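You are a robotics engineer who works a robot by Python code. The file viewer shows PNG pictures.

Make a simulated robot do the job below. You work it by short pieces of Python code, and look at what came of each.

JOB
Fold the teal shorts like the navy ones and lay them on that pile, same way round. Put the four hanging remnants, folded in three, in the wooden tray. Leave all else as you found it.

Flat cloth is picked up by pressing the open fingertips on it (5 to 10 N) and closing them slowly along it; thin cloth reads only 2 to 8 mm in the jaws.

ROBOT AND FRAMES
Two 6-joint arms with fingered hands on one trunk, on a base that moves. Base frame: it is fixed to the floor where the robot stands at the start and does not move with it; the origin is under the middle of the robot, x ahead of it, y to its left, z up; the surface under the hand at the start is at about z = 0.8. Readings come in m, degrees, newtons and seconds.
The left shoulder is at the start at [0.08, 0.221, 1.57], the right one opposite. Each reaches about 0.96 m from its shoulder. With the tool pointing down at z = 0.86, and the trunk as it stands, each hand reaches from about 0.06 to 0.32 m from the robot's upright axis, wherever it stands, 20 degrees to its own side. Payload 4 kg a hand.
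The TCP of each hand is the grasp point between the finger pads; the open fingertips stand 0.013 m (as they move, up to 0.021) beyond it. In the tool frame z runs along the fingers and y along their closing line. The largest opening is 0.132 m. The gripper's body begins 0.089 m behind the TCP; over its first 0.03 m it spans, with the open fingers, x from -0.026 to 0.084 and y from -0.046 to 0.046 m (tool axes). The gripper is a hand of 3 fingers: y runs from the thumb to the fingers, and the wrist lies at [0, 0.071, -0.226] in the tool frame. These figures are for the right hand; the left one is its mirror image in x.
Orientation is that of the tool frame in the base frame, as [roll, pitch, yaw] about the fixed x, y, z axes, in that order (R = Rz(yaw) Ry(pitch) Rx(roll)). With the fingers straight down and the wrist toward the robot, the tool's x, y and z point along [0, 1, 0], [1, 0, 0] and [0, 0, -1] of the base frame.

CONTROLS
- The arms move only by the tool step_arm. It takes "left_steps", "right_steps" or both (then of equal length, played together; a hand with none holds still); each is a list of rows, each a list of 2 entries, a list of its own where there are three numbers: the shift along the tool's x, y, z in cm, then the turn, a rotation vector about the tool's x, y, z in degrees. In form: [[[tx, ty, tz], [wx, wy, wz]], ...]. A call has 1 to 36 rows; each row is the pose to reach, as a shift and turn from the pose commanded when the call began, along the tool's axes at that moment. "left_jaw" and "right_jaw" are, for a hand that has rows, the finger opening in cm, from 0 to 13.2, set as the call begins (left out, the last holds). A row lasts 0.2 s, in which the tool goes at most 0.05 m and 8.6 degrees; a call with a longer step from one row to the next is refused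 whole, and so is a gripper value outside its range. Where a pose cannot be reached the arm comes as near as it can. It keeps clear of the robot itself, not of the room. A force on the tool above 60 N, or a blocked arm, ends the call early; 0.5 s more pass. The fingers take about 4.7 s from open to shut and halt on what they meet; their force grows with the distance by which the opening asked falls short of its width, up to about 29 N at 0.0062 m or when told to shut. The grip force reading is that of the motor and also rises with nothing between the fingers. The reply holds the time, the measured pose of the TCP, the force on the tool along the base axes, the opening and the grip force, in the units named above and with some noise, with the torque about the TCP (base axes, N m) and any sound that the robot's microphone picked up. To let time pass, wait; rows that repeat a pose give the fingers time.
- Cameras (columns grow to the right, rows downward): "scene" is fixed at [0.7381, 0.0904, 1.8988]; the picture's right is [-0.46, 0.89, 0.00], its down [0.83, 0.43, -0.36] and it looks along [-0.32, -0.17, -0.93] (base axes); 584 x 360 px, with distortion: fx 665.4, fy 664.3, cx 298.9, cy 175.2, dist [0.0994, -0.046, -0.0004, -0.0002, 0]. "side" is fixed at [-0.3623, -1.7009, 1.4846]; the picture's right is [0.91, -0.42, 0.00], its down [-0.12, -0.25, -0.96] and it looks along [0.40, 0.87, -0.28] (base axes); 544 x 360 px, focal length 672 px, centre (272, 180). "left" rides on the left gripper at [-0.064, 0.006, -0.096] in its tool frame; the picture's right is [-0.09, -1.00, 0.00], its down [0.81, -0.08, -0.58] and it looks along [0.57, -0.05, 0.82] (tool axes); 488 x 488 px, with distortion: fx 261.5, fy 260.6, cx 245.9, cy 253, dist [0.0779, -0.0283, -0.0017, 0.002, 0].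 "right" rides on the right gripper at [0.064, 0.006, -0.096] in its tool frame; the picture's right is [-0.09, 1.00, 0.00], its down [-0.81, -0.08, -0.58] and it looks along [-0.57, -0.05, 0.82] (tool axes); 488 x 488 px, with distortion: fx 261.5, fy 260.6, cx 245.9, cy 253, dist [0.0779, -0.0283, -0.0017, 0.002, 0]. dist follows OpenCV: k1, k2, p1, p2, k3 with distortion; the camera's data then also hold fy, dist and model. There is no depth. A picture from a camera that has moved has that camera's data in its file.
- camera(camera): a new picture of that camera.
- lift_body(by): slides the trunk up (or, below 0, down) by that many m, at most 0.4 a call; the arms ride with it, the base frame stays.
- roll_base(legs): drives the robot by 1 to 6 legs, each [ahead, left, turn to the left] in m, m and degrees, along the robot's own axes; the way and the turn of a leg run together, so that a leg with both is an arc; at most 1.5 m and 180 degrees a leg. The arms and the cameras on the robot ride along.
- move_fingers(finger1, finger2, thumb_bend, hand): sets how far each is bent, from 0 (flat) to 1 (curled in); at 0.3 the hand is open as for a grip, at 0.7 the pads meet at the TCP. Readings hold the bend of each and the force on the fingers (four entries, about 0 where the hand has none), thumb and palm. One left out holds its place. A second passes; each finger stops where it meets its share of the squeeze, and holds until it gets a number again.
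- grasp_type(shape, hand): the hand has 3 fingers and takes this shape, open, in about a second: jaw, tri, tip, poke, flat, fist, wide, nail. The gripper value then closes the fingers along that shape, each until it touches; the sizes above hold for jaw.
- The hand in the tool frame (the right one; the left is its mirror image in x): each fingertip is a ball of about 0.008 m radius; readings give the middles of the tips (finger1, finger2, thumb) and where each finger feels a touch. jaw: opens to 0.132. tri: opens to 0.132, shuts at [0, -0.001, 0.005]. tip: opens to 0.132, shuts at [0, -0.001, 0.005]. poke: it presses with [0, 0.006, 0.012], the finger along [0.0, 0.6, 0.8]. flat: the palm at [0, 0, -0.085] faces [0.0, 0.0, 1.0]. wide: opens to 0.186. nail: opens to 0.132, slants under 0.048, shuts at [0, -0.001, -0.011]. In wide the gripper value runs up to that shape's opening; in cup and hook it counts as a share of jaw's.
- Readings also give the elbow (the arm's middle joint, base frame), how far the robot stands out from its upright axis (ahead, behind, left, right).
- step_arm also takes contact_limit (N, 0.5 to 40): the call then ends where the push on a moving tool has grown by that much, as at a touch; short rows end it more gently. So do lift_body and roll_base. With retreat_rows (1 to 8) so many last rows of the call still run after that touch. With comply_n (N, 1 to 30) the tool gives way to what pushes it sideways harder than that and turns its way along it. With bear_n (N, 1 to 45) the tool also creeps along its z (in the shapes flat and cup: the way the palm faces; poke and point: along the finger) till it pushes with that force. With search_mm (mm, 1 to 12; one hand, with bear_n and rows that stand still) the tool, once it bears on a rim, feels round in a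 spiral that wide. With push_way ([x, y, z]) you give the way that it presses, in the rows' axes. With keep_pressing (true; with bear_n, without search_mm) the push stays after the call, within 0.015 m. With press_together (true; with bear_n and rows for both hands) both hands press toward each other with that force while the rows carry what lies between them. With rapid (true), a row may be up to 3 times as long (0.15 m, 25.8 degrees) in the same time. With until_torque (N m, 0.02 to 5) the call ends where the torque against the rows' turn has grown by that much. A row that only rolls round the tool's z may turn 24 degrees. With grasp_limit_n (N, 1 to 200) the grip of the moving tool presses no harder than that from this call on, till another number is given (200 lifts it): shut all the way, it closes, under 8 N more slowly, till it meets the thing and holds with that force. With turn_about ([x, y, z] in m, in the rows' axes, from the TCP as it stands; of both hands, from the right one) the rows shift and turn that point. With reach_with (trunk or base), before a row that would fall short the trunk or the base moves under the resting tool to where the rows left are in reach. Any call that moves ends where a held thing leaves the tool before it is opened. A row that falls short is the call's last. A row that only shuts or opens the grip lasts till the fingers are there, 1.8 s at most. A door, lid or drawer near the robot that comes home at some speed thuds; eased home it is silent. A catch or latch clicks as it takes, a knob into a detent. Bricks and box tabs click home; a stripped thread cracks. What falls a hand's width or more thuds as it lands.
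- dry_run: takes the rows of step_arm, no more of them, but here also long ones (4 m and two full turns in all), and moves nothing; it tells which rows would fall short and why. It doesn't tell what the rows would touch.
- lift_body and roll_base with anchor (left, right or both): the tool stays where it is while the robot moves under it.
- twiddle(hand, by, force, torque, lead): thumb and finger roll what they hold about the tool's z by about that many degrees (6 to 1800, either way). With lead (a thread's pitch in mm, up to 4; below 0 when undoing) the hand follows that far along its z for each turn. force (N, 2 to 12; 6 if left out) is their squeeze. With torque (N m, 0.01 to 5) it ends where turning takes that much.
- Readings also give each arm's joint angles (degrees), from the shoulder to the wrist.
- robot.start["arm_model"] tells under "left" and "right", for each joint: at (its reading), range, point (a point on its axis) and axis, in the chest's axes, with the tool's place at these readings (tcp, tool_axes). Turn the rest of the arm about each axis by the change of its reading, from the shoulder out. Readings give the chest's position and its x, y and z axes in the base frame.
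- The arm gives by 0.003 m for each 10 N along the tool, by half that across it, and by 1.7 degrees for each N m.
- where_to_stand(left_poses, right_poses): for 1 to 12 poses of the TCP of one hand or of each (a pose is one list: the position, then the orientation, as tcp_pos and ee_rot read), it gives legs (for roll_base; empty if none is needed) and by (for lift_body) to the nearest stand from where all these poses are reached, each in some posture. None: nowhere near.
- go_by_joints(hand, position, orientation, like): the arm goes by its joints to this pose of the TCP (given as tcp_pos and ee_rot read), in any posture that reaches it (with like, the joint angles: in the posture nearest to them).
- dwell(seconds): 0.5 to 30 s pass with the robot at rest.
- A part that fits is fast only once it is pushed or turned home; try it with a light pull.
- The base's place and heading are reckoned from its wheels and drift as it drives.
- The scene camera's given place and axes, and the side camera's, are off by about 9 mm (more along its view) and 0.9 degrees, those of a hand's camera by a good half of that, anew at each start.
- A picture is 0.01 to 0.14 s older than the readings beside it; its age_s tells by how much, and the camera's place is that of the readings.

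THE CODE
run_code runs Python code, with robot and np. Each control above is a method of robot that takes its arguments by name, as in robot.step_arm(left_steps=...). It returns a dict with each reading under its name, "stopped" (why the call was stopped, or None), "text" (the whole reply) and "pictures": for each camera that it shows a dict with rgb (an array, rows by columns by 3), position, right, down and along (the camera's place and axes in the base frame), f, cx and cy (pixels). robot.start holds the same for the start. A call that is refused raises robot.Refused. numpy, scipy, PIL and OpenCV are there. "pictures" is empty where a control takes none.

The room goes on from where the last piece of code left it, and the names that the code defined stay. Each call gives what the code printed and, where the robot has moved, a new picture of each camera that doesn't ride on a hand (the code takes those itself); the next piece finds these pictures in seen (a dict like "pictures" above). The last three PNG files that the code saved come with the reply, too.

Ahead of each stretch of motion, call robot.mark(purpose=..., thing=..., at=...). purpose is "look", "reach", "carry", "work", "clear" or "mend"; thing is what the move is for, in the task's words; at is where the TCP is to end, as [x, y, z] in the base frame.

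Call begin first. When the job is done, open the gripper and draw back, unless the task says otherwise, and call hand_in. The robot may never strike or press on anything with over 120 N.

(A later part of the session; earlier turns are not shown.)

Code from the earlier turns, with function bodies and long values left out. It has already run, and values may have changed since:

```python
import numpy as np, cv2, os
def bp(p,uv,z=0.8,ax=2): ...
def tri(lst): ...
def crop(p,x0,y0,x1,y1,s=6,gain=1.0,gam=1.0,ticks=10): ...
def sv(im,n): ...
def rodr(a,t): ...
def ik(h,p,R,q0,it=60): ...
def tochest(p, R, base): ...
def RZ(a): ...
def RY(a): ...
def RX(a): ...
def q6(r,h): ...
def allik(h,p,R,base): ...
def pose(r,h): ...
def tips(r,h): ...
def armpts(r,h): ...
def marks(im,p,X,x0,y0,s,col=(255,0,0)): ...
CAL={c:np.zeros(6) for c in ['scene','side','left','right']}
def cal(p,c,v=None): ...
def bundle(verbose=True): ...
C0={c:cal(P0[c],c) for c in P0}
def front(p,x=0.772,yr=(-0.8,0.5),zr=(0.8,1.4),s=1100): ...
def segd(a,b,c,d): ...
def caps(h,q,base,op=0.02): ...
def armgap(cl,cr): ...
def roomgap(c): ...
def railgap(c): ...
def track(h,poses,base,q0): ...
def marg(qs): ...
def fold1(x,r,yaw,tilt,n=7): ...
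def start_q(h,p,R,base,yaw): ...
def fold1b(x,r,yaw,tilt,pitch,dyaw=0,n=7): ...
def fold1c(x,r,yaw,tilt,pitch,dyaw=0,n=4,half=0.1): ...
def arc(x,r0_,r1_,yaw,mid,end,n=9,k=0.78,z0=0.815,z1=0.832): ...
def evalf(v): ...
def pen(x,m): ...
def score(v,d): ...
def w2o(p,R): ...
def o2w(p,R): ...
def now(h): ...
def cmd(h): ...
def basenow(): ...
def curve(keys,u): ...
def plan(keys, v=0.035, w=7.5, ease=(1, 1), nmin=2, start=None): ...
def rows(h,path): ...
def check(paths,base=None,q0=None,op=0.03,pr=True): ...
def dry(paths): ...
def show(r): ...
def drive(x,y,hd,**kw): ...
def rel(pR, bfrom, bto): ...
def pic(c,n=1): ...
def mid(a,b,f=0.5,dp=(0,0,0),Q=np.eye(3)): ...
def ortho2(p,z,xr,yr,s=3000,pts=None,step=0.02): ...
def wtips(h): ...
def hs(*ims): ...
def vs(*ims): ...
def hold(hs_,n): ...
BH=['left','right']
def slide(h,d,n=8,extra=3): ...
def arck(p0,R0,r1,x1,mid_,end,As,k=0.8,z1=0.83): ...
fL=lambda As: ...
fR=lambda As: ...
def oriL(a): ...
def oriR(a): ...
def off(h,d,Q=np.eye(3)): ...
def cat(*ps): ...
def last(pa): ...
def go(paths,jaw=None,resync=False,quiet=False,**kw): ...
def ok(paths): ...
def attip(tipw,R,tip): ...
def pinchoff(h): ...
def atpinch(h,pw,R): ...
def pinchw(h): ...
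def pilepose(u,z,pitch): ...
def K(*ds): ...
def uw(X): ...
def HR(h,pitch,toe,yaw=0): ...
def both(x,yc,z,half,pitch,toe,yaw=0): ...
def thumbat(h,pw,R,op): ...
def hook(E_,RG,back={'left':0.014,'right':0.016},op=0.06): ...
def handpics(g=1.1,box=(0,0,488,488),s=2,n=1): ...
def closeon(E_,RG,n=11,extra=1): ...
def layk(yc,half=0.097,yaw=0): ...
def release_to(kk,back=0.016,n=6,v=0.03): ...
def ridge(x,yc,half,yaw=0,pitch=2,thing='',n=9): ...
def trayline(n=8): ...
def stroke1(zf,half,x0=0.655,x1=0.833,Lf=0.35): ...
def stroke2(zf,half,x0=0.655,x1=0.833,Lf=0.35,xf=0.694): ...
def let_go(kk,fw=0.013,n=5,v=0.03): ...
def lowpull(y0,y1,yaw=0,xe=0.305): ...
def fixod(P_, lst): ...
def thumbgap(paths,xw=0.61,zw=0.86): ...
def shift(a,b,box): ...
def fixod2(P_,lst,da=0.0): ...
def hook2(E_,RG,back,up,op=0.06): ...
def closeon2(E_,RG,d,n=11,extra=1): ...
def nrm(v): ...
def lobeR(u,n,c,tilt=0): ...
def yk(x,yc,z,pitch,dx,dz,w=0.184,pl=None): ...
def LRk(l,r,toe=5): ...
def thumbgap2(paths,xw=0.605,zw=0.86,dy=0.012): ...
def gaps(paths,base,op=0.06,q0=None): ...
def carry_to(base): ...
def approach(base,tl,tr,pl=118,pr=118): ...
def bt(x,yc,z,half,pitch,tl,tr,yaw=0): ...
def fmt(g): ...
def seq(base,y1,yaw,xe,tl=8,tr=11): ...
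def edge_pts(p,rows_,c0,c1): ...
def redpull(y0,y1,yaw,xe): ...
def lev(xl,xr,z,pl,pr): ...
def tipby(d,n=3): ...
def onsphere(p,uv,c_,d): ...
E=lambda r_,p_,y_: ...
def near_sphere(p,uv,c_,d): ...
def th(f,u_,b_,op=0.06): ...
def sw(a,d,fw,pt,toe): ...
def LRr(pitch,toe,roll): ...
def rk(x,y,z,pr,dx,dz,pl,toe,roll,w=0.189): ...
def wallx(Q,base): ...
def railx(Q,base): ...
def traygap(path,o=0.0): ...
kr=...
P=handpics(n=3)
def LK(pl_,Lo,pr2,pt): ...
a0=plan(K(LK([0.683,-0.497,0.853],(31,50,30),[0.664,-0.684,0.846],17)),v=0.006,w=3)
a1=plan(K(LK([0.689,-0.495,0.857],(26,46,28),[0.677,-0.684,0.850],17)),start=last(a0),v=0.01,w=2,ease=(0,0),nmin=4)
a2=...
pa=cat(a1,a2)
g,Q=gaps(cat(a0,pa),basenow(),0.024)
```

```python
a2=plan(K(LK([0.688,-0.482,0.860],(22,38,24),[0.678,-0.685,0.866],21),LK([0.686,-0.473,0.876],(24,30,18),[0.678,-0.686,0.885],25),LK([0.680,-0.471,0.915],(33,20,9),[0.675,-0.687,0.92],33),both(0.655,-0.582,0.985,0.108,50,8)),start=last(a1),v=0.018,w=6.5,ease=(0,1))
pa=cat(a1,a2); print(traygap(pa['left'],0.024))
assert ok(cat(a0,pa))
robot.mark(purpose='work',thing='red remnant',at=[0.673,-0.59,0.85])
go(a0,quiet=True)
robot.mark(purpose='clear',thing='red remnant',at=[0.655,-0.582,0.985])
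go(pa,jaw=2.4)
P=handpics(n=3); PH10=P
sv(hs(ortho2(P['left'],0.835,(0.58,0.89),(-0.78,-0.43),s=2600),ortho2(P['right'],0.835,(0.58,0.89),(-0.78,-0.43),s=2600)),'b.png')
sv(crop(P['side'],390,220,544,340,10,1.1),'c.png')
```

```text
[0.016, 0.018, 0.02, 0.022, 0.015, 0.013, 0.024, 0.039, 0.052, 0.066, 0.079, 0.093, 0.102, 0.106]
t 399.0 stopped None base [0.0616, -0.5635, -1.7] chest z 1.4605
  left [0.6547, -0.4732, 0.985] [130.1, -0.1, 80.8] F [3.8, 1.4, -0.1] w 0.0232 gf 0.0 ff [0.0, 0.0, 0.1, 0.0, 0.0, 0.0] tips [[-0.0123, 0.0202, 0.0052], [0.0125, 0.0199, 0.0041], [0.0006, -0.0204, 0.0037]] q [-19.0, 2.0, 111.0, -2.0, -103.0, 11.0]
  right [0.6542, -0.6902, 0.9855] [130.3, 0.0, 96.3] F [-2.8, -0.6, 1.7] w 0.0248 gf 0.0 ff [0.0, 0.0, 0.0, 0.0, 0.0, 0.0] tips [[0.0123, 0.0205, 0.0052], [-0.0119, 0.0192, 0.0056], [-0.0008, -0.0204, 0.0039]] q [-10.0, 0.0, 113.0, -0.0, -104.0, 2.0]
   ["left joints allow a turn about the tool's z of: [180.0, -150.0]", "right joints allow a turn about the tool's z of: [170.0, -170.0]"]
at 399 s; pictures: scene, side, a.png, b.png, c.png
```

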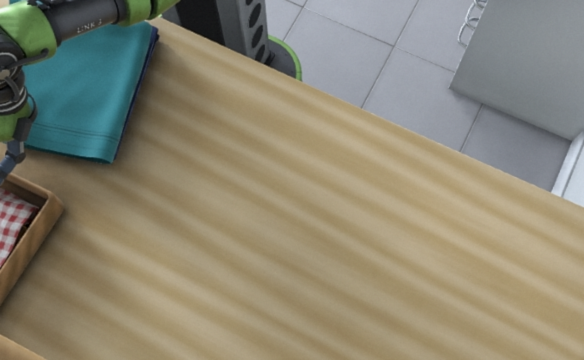

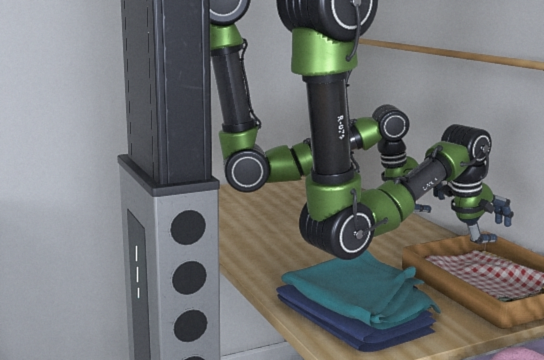

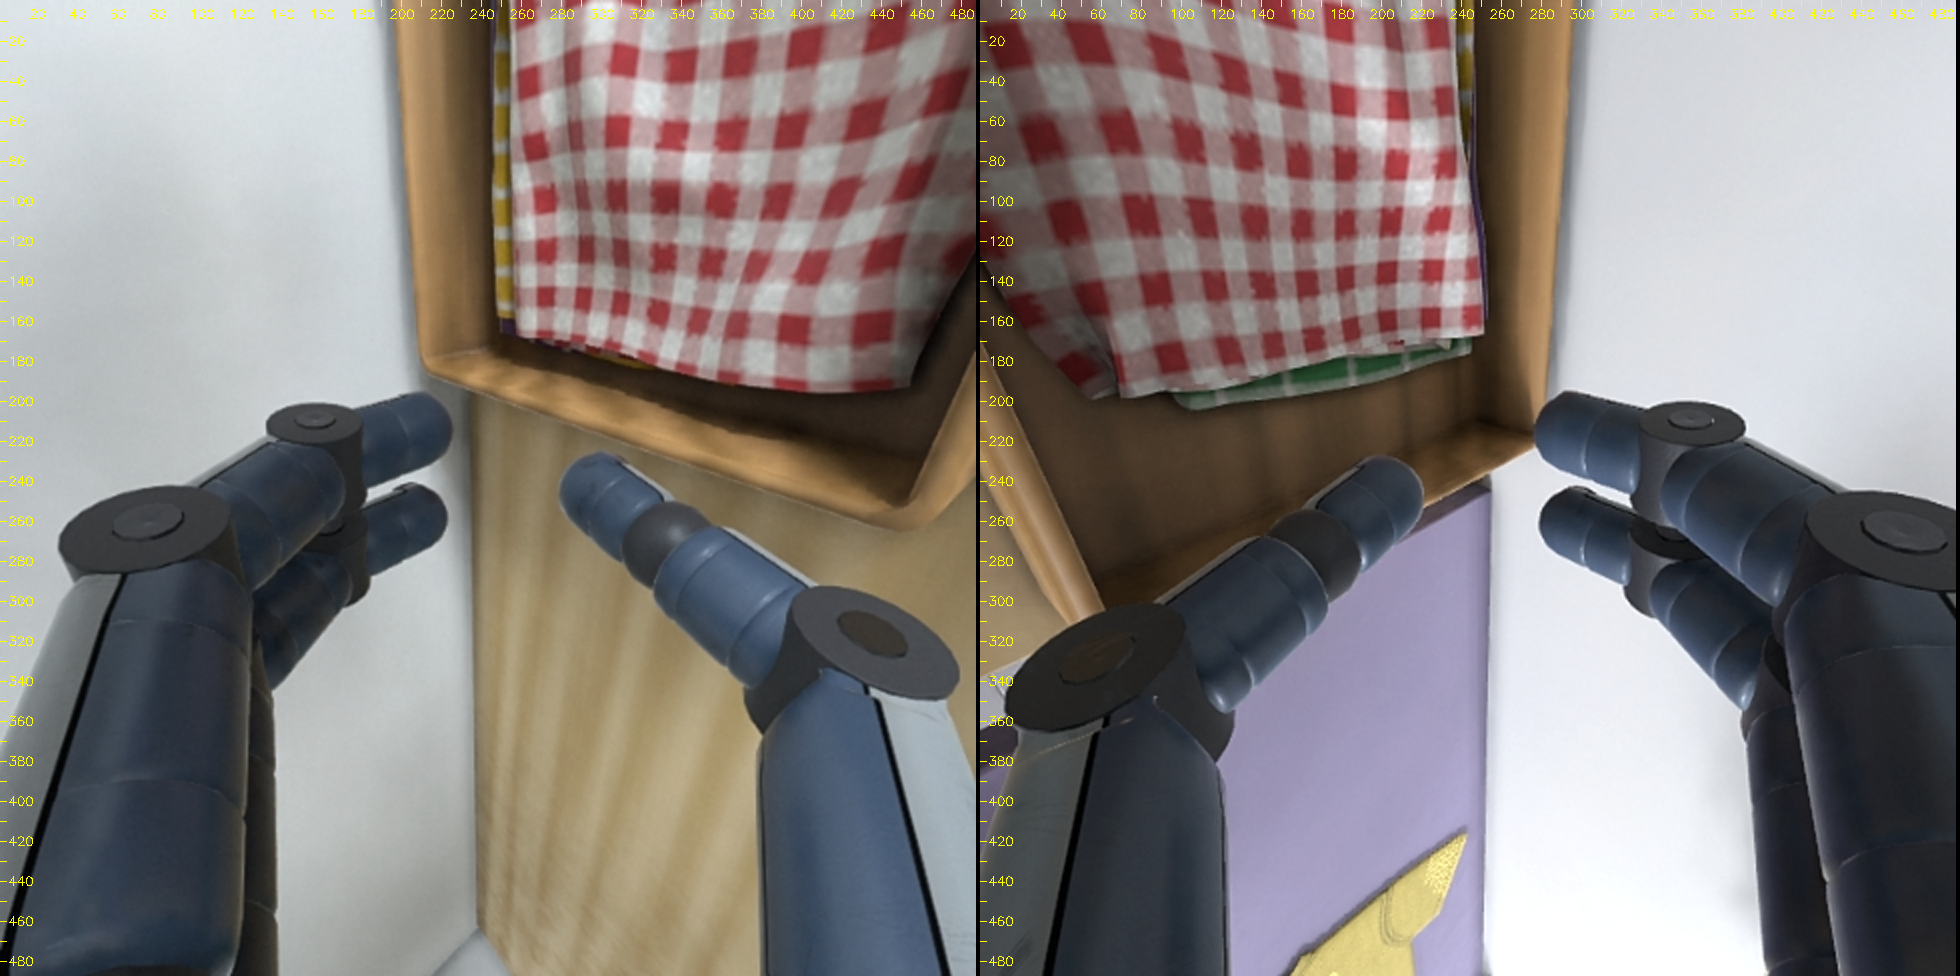

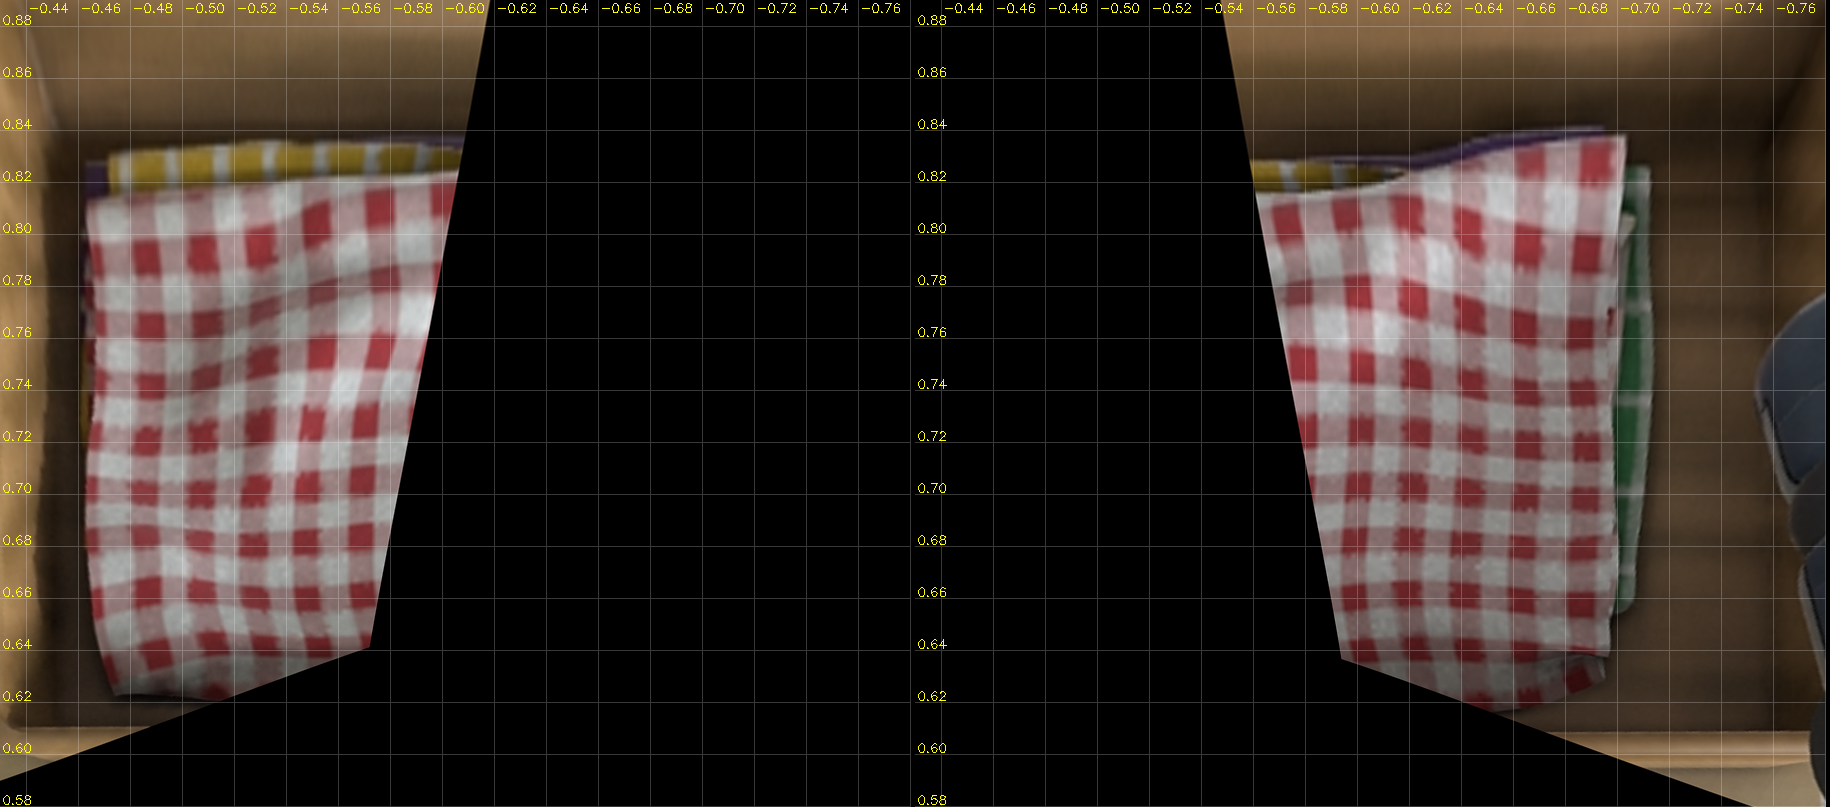

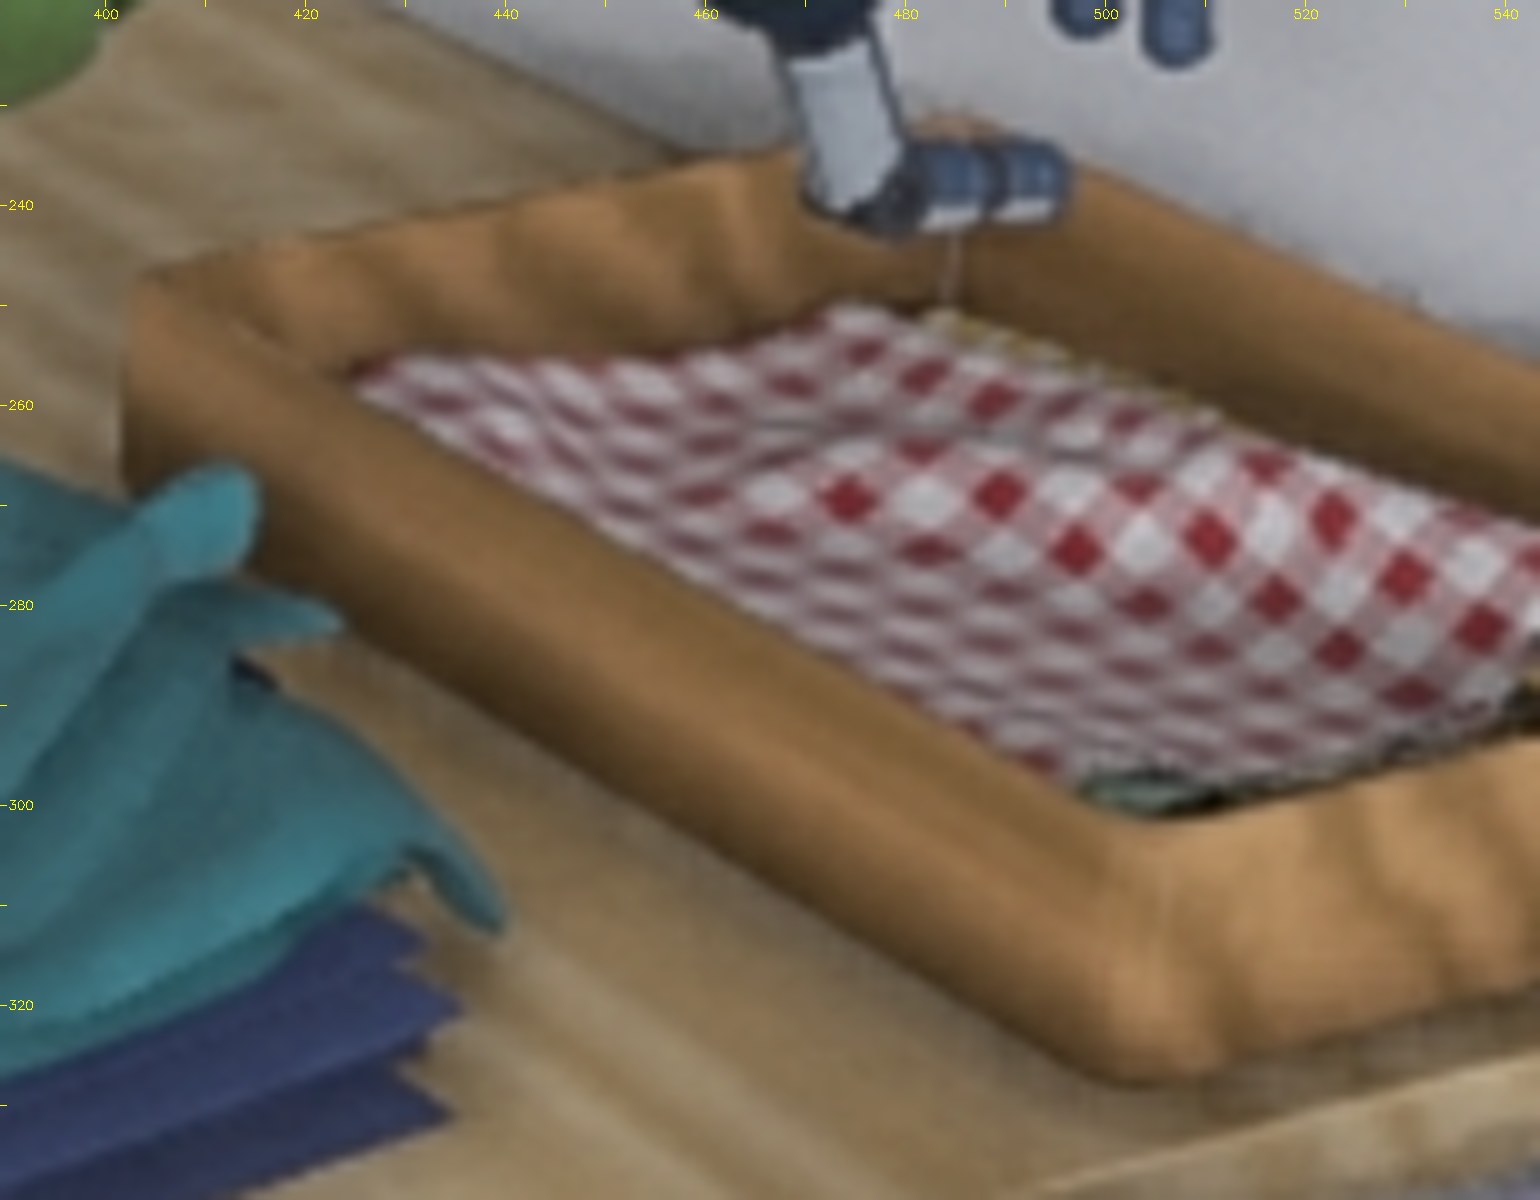

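```python
P={c:pic(c,5) for c in CAL}; PH10=P; D=P['side']; S=P['scene']; L=P['left']; Rr=P['right']
sv(hs(crop(L,240,0,488,260,4,1.15),crop(Rr,0,0,240,260,4,1.15)),'a.png')
sv(crop(S,0,160,80,280,10,1.25),'b.png')
print('near-left',tri([(L,(454,192)),(S,(39,207))]))
print('far-left',tri([(L,(258,168)),(D,(474,250))]))
for z_ in (0.812,0.82,0.83,0.84,0.85): print(z_,'near-right',bp(Rr,[(52,198)],z_).round(3),'far-right',bp(Rr,[(251,166)],z_).round(3),'far mid',bp(L,[(255,10)],z_).round(3),bp(Rr,[(238,30)],z_).round(3))
print('green far right',bp(Rr,[(244,176)],0.815).round(3))
```

```text
near-left (array([ 0.62356613, -0.46896361,  0.81672333]), [0.0034, 0.0034])
far-left (array([ 0.8160176 , -0.45859136,  0.82431142]), [0.0059, 0.0059])
0.812 near-right [[ 0.633 -0.7    0.812]] far-right [[ 0.865 -0.709  0.812]] far mid [[ 0.849 -0.607  0.812]] [[ 0.842 -0.574  0.812]]
0.82 near-right [[ 0.631 -0.698  0.82 ]] far-right [[ 0.855 -0.707  0.82 ]] far mid [[ 0.84  -0.604  0.82 ]] [[ 0.833 -0.577  0.82 ]]
0.83 near-right [[ 0.629 -0.695  0.83 ]] far-right [[ 0.843 -0.704  0.83 ]] far mid [[ 0.829 -0.601  0.83 ]] [[ 0.822 -0.579  0.83 ]]
0.84 near-right [[ 0.626 -0.693  0.84 ]] far-right [[ 0.831 -0.701  0.84 ]] far mid [[ 0.818 -0.598  0.84 ]] [[ 0.811 -0.582  0.84 ]]
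0.85 near-right [[ 0.624 -0.69   0.85 ]] far-right [[ 0.819 -0.698  0.85 ]] far mid [[ 0.806 -0.594  0.85 ]] [[ 0.8   -0.585  0.85 ]]
green far right [[ 0.847 -0.719  0.815]]
at 399 s; pictures: a.png, b.png
```

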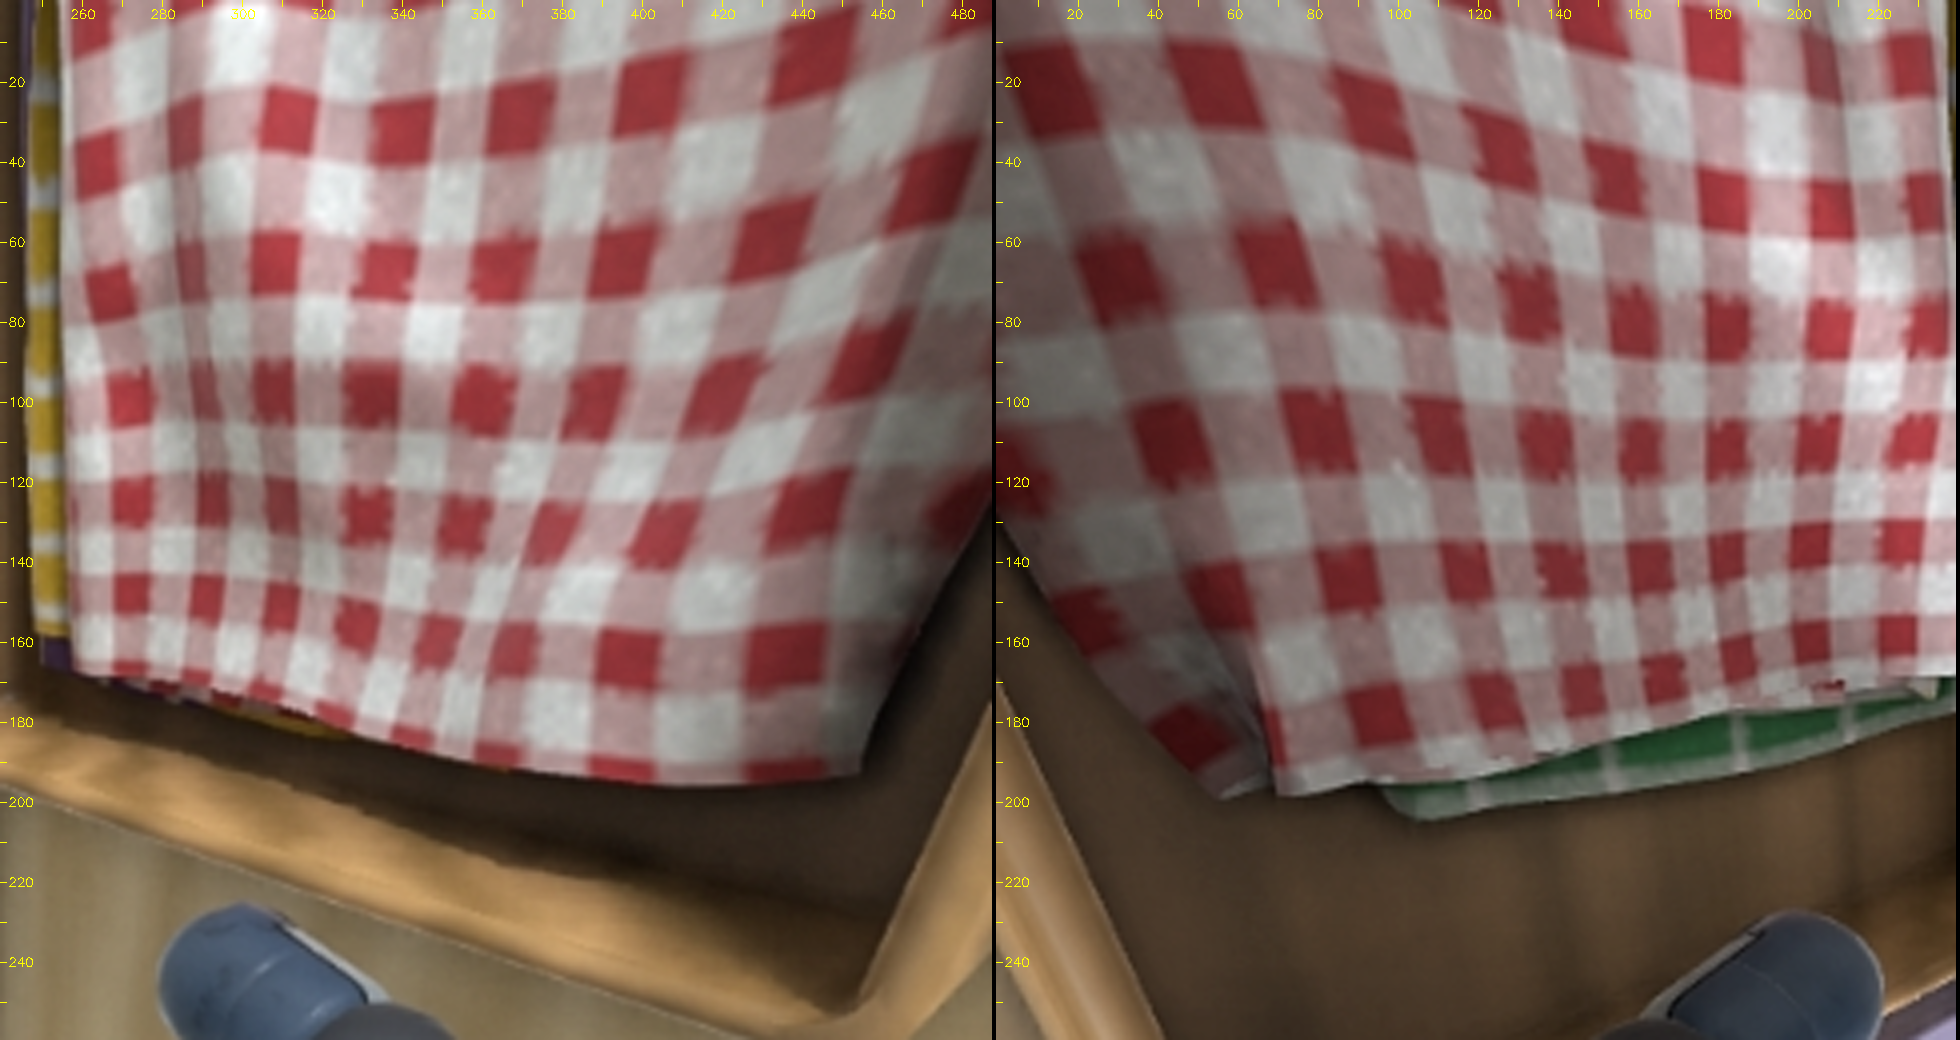

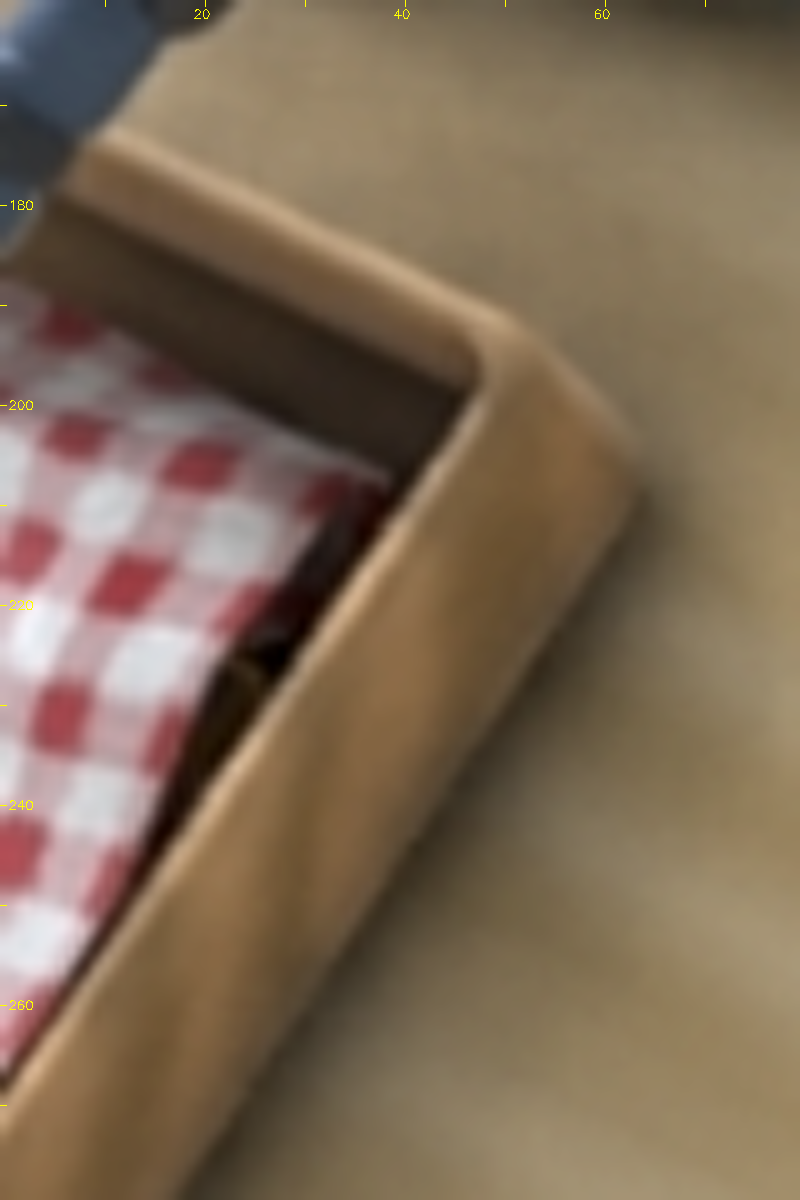

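```python
pa=plan(K(both(0.60,-0.575,1.04,0.118,62,8),both(0.52,-0.565,1.09,0.13,72,8)),v=0.016,w=5)
g,Q=gaps(pa,basenow(),0.1); print(fmt(g),len(pa['left']),Q['left'][-1].round(),Q['right'][-1].round())
print(min(p_[2]-r_ for h in BH for q in Q[h] for a_,b_,r_ in caps(h,q,basenow(),0.1) for p_ in (a_,b_)))
assert ok(pa)
robot.mark(purpose='clear',thing='hands',at=[0.52,-0.565,1.09])
go(pa,jaw=10)
P=handpics(n=3); PF=P
sv(crop(P['side'],250,200,544,360,6,1.1),'b.png')
sv(hs(crop(P['scene'],0,0,200,340,4,1.1),crop(C0 if isinstance(C0,dict) and 'rgb' in C0 else P['scene'],0,0,200,340,4,1.1)),'c.png')
```

```text
{'err': 0.0001, 'wall': 0.67, 'arm': 0.059, 'marg': [3, 2], 'q5': [85, 84], 'elb': [112, 113], 'dq': [4, 4]} 13 [-25. -28. 144.  -9. -85.  15.] [-18. -29. 145.  -5. -84.   8.]
0.9297812202477551
t 402.9 stopped None base [0.0616, -0.5635, -1.7] chest z 1.4605
  left [0.5188, -0.4342, 1.0888] [108.0, -0.3, 80.8] F [3.8, 1.3, -0.3] w 0.0993 gf 0.2 ff [0.1, 0.1, 0.1, 0.2, 0.0, 0.0] tips [[-0.0126, 0.0577, 0.0046], [0.0123, 0.0575, 0.0052], [-0.0005, -0.0586, 0.0042]] q [-26.0, -29.0, 144.0, -10.0, -85.0, 17.0]
  right [0.5202, -0.6946, 1.0909] [108.3, -0.2, 96.4] F [-3.9, -0.2, 2.2] w 0.1011 gf 0.1 ff [0.0, 0.0, 0.0, 0.0, 0.0, 0.0] tips [[0.0127, 0.0578, 0.0055], [-0.0118, 0.0582, 0.006], [0.0005, -0.0596, 0.0036]] q [-17.0, -30.0, 145.0, -4.0, -84.0, 8.0]
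   ["left joints allow a turn about the tool's z of: [190.0, -140.0]", "right joints allow a turn about the tool's z of: [160.0, -180.0]"]
at 403 s; pictures: scene, side, a.png, b.png, c.png
```

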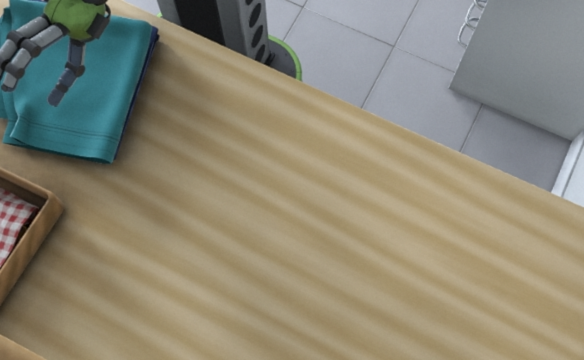

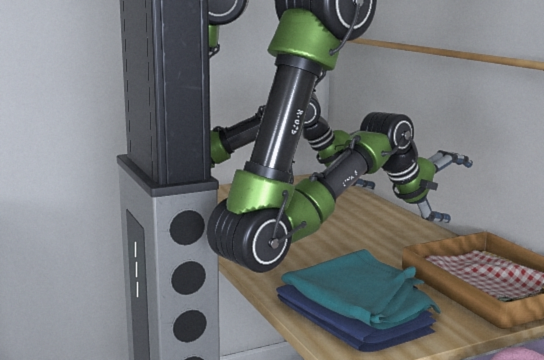

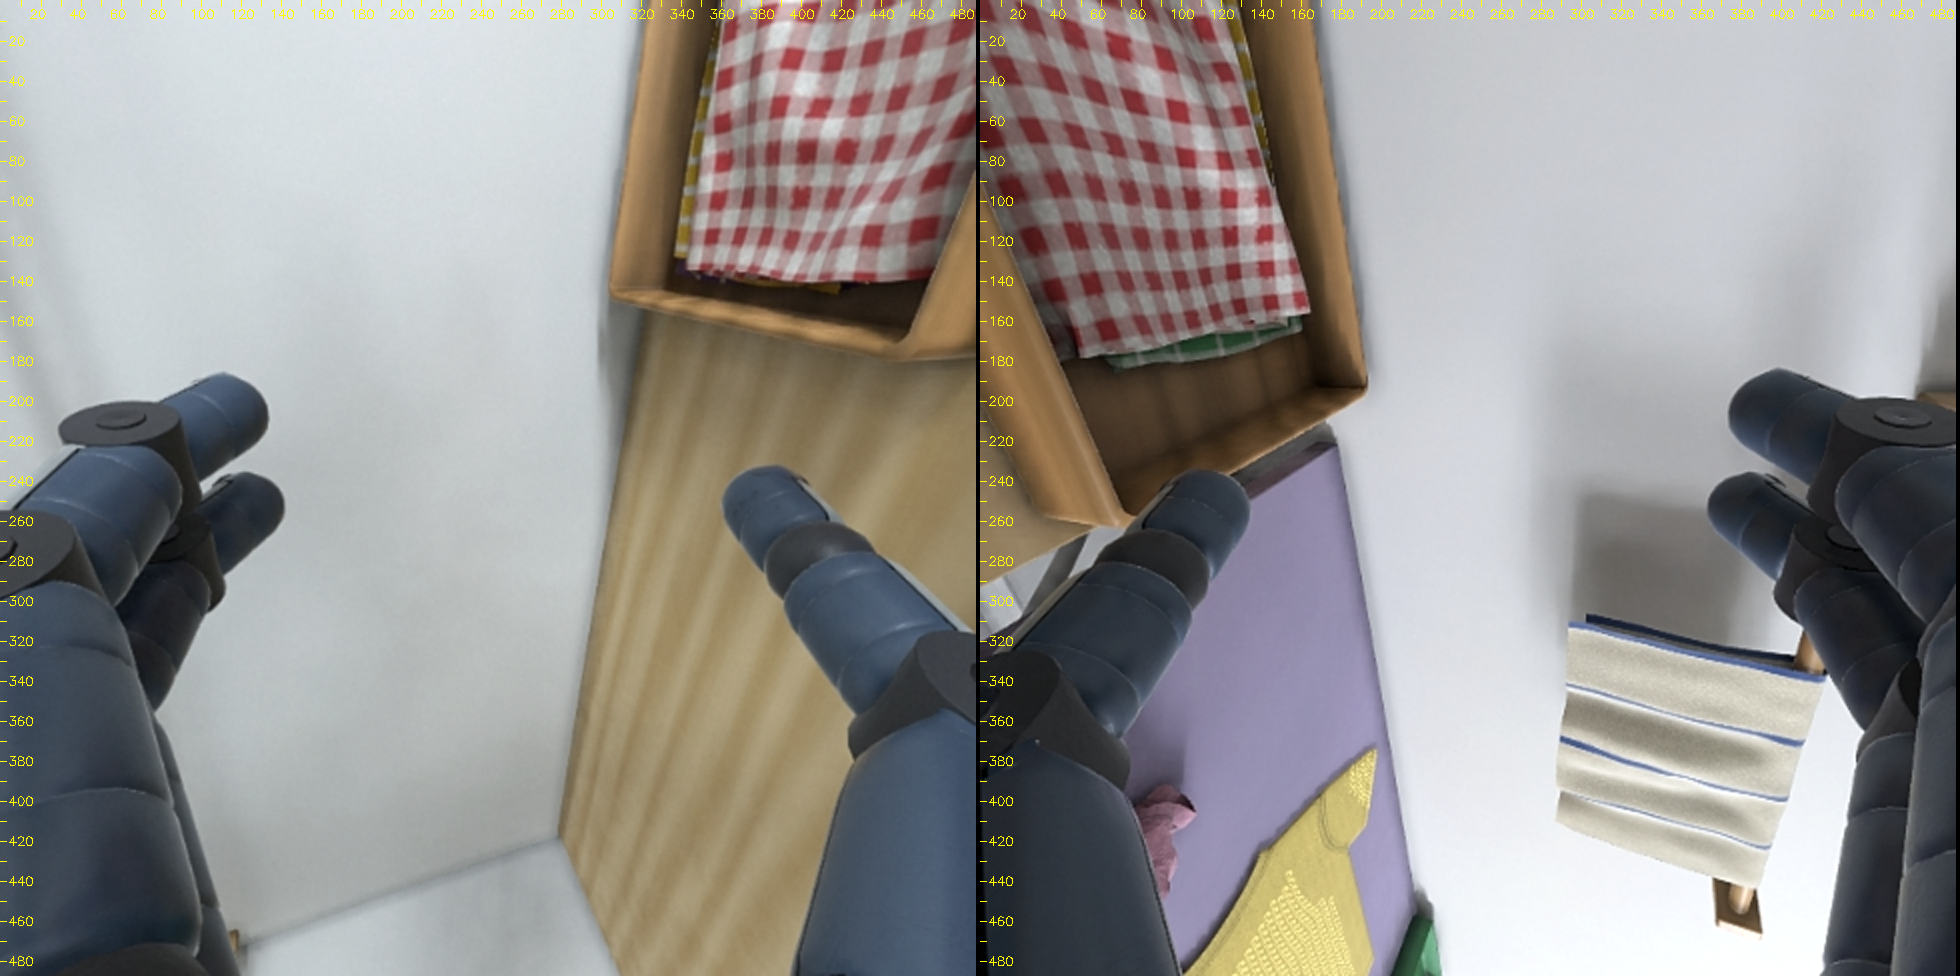

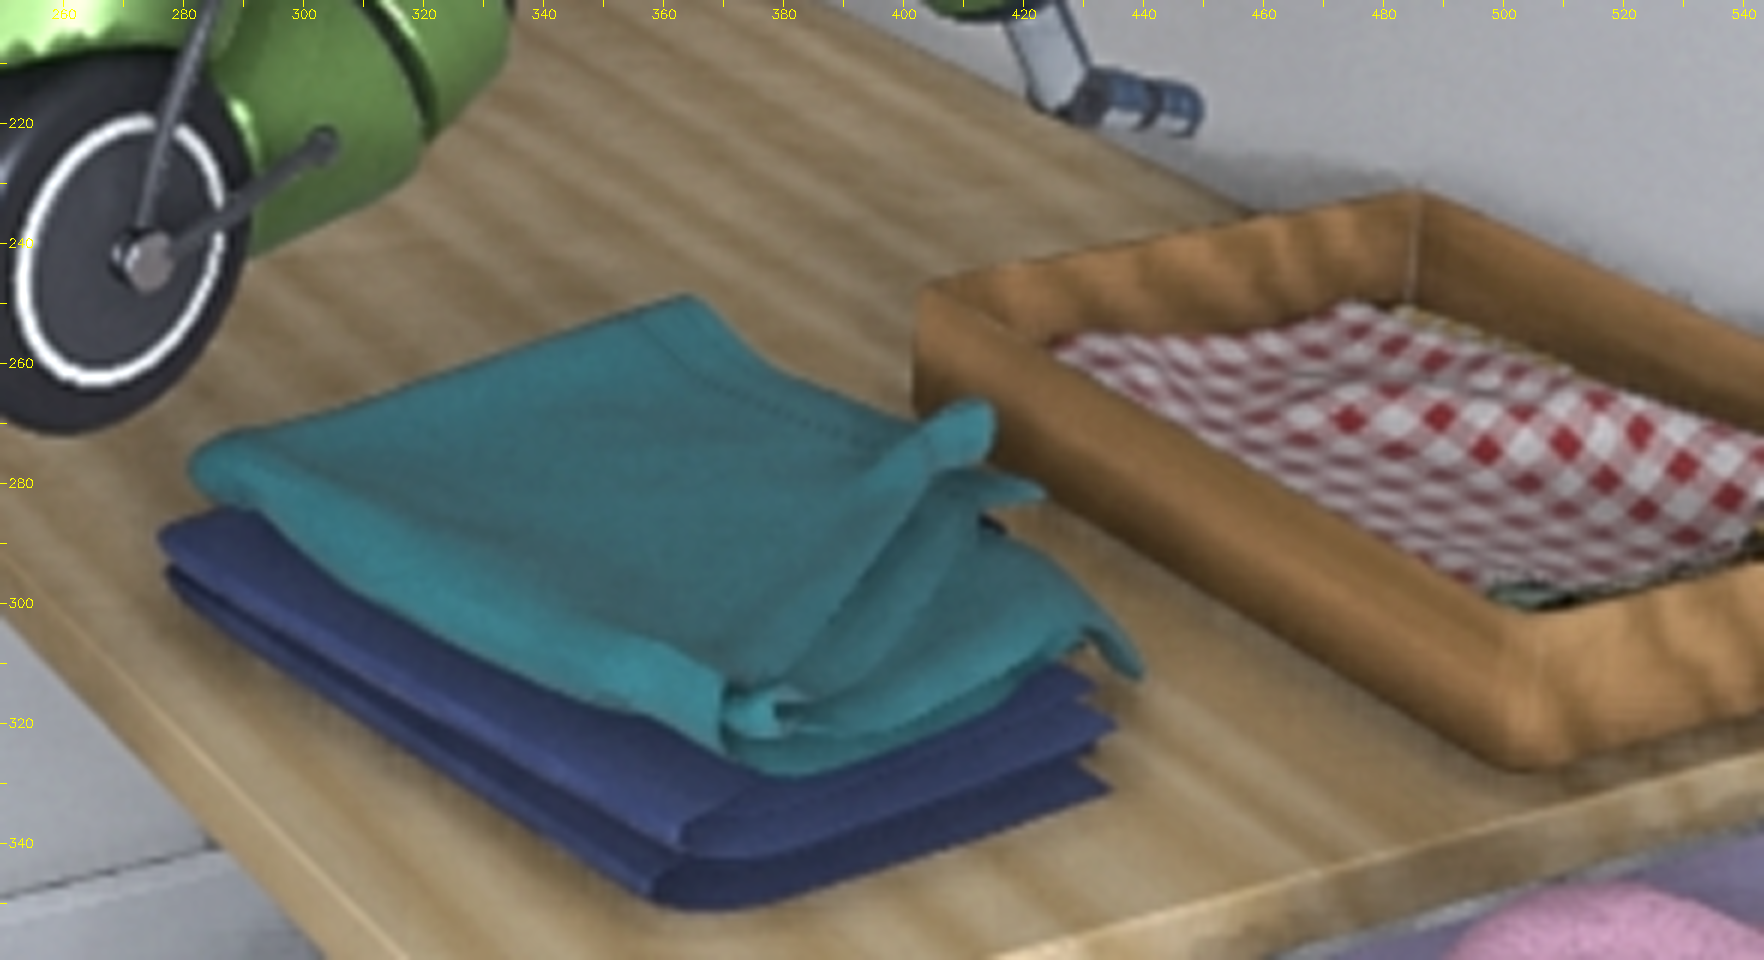

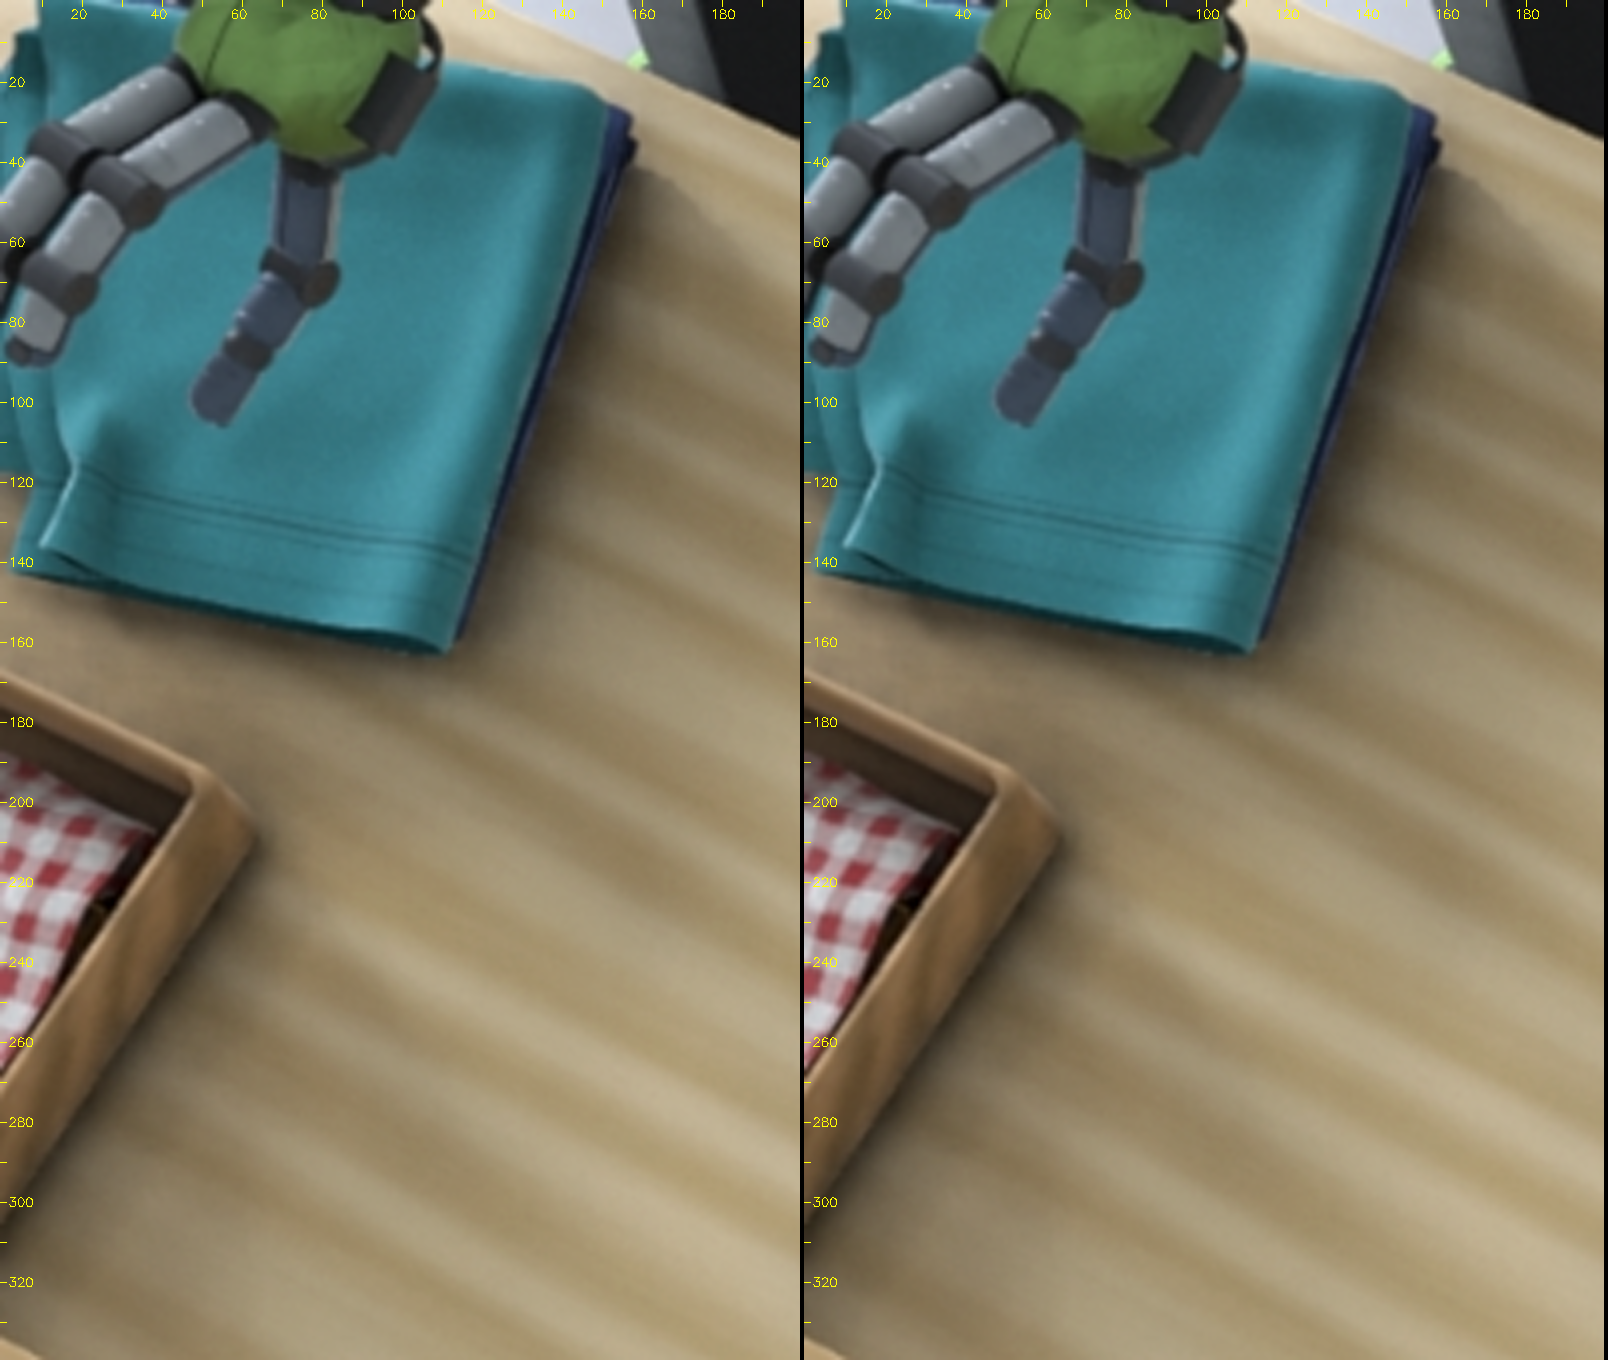

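```python
s0=robot.start['pictures']
sv(vs(crop(s0['side'],200,10,544,360,2,1.1),crop(P['side'],200,10,544,360,2,1.1)) ,'a.png')
sv(hs(crop(s0['scene'],0,0,584,360,1,1.0),crop(P['scene'],0,0,584,360,1,1.0)),'b.png')
sv(hs(crop(s0['side'],260,220,544,360,3,1.1),crop(P['side'],260,220,544,360,3,1.1)),'c.png')
```

```text
at 403 s; pictures: a.png, b.png, c.png
```

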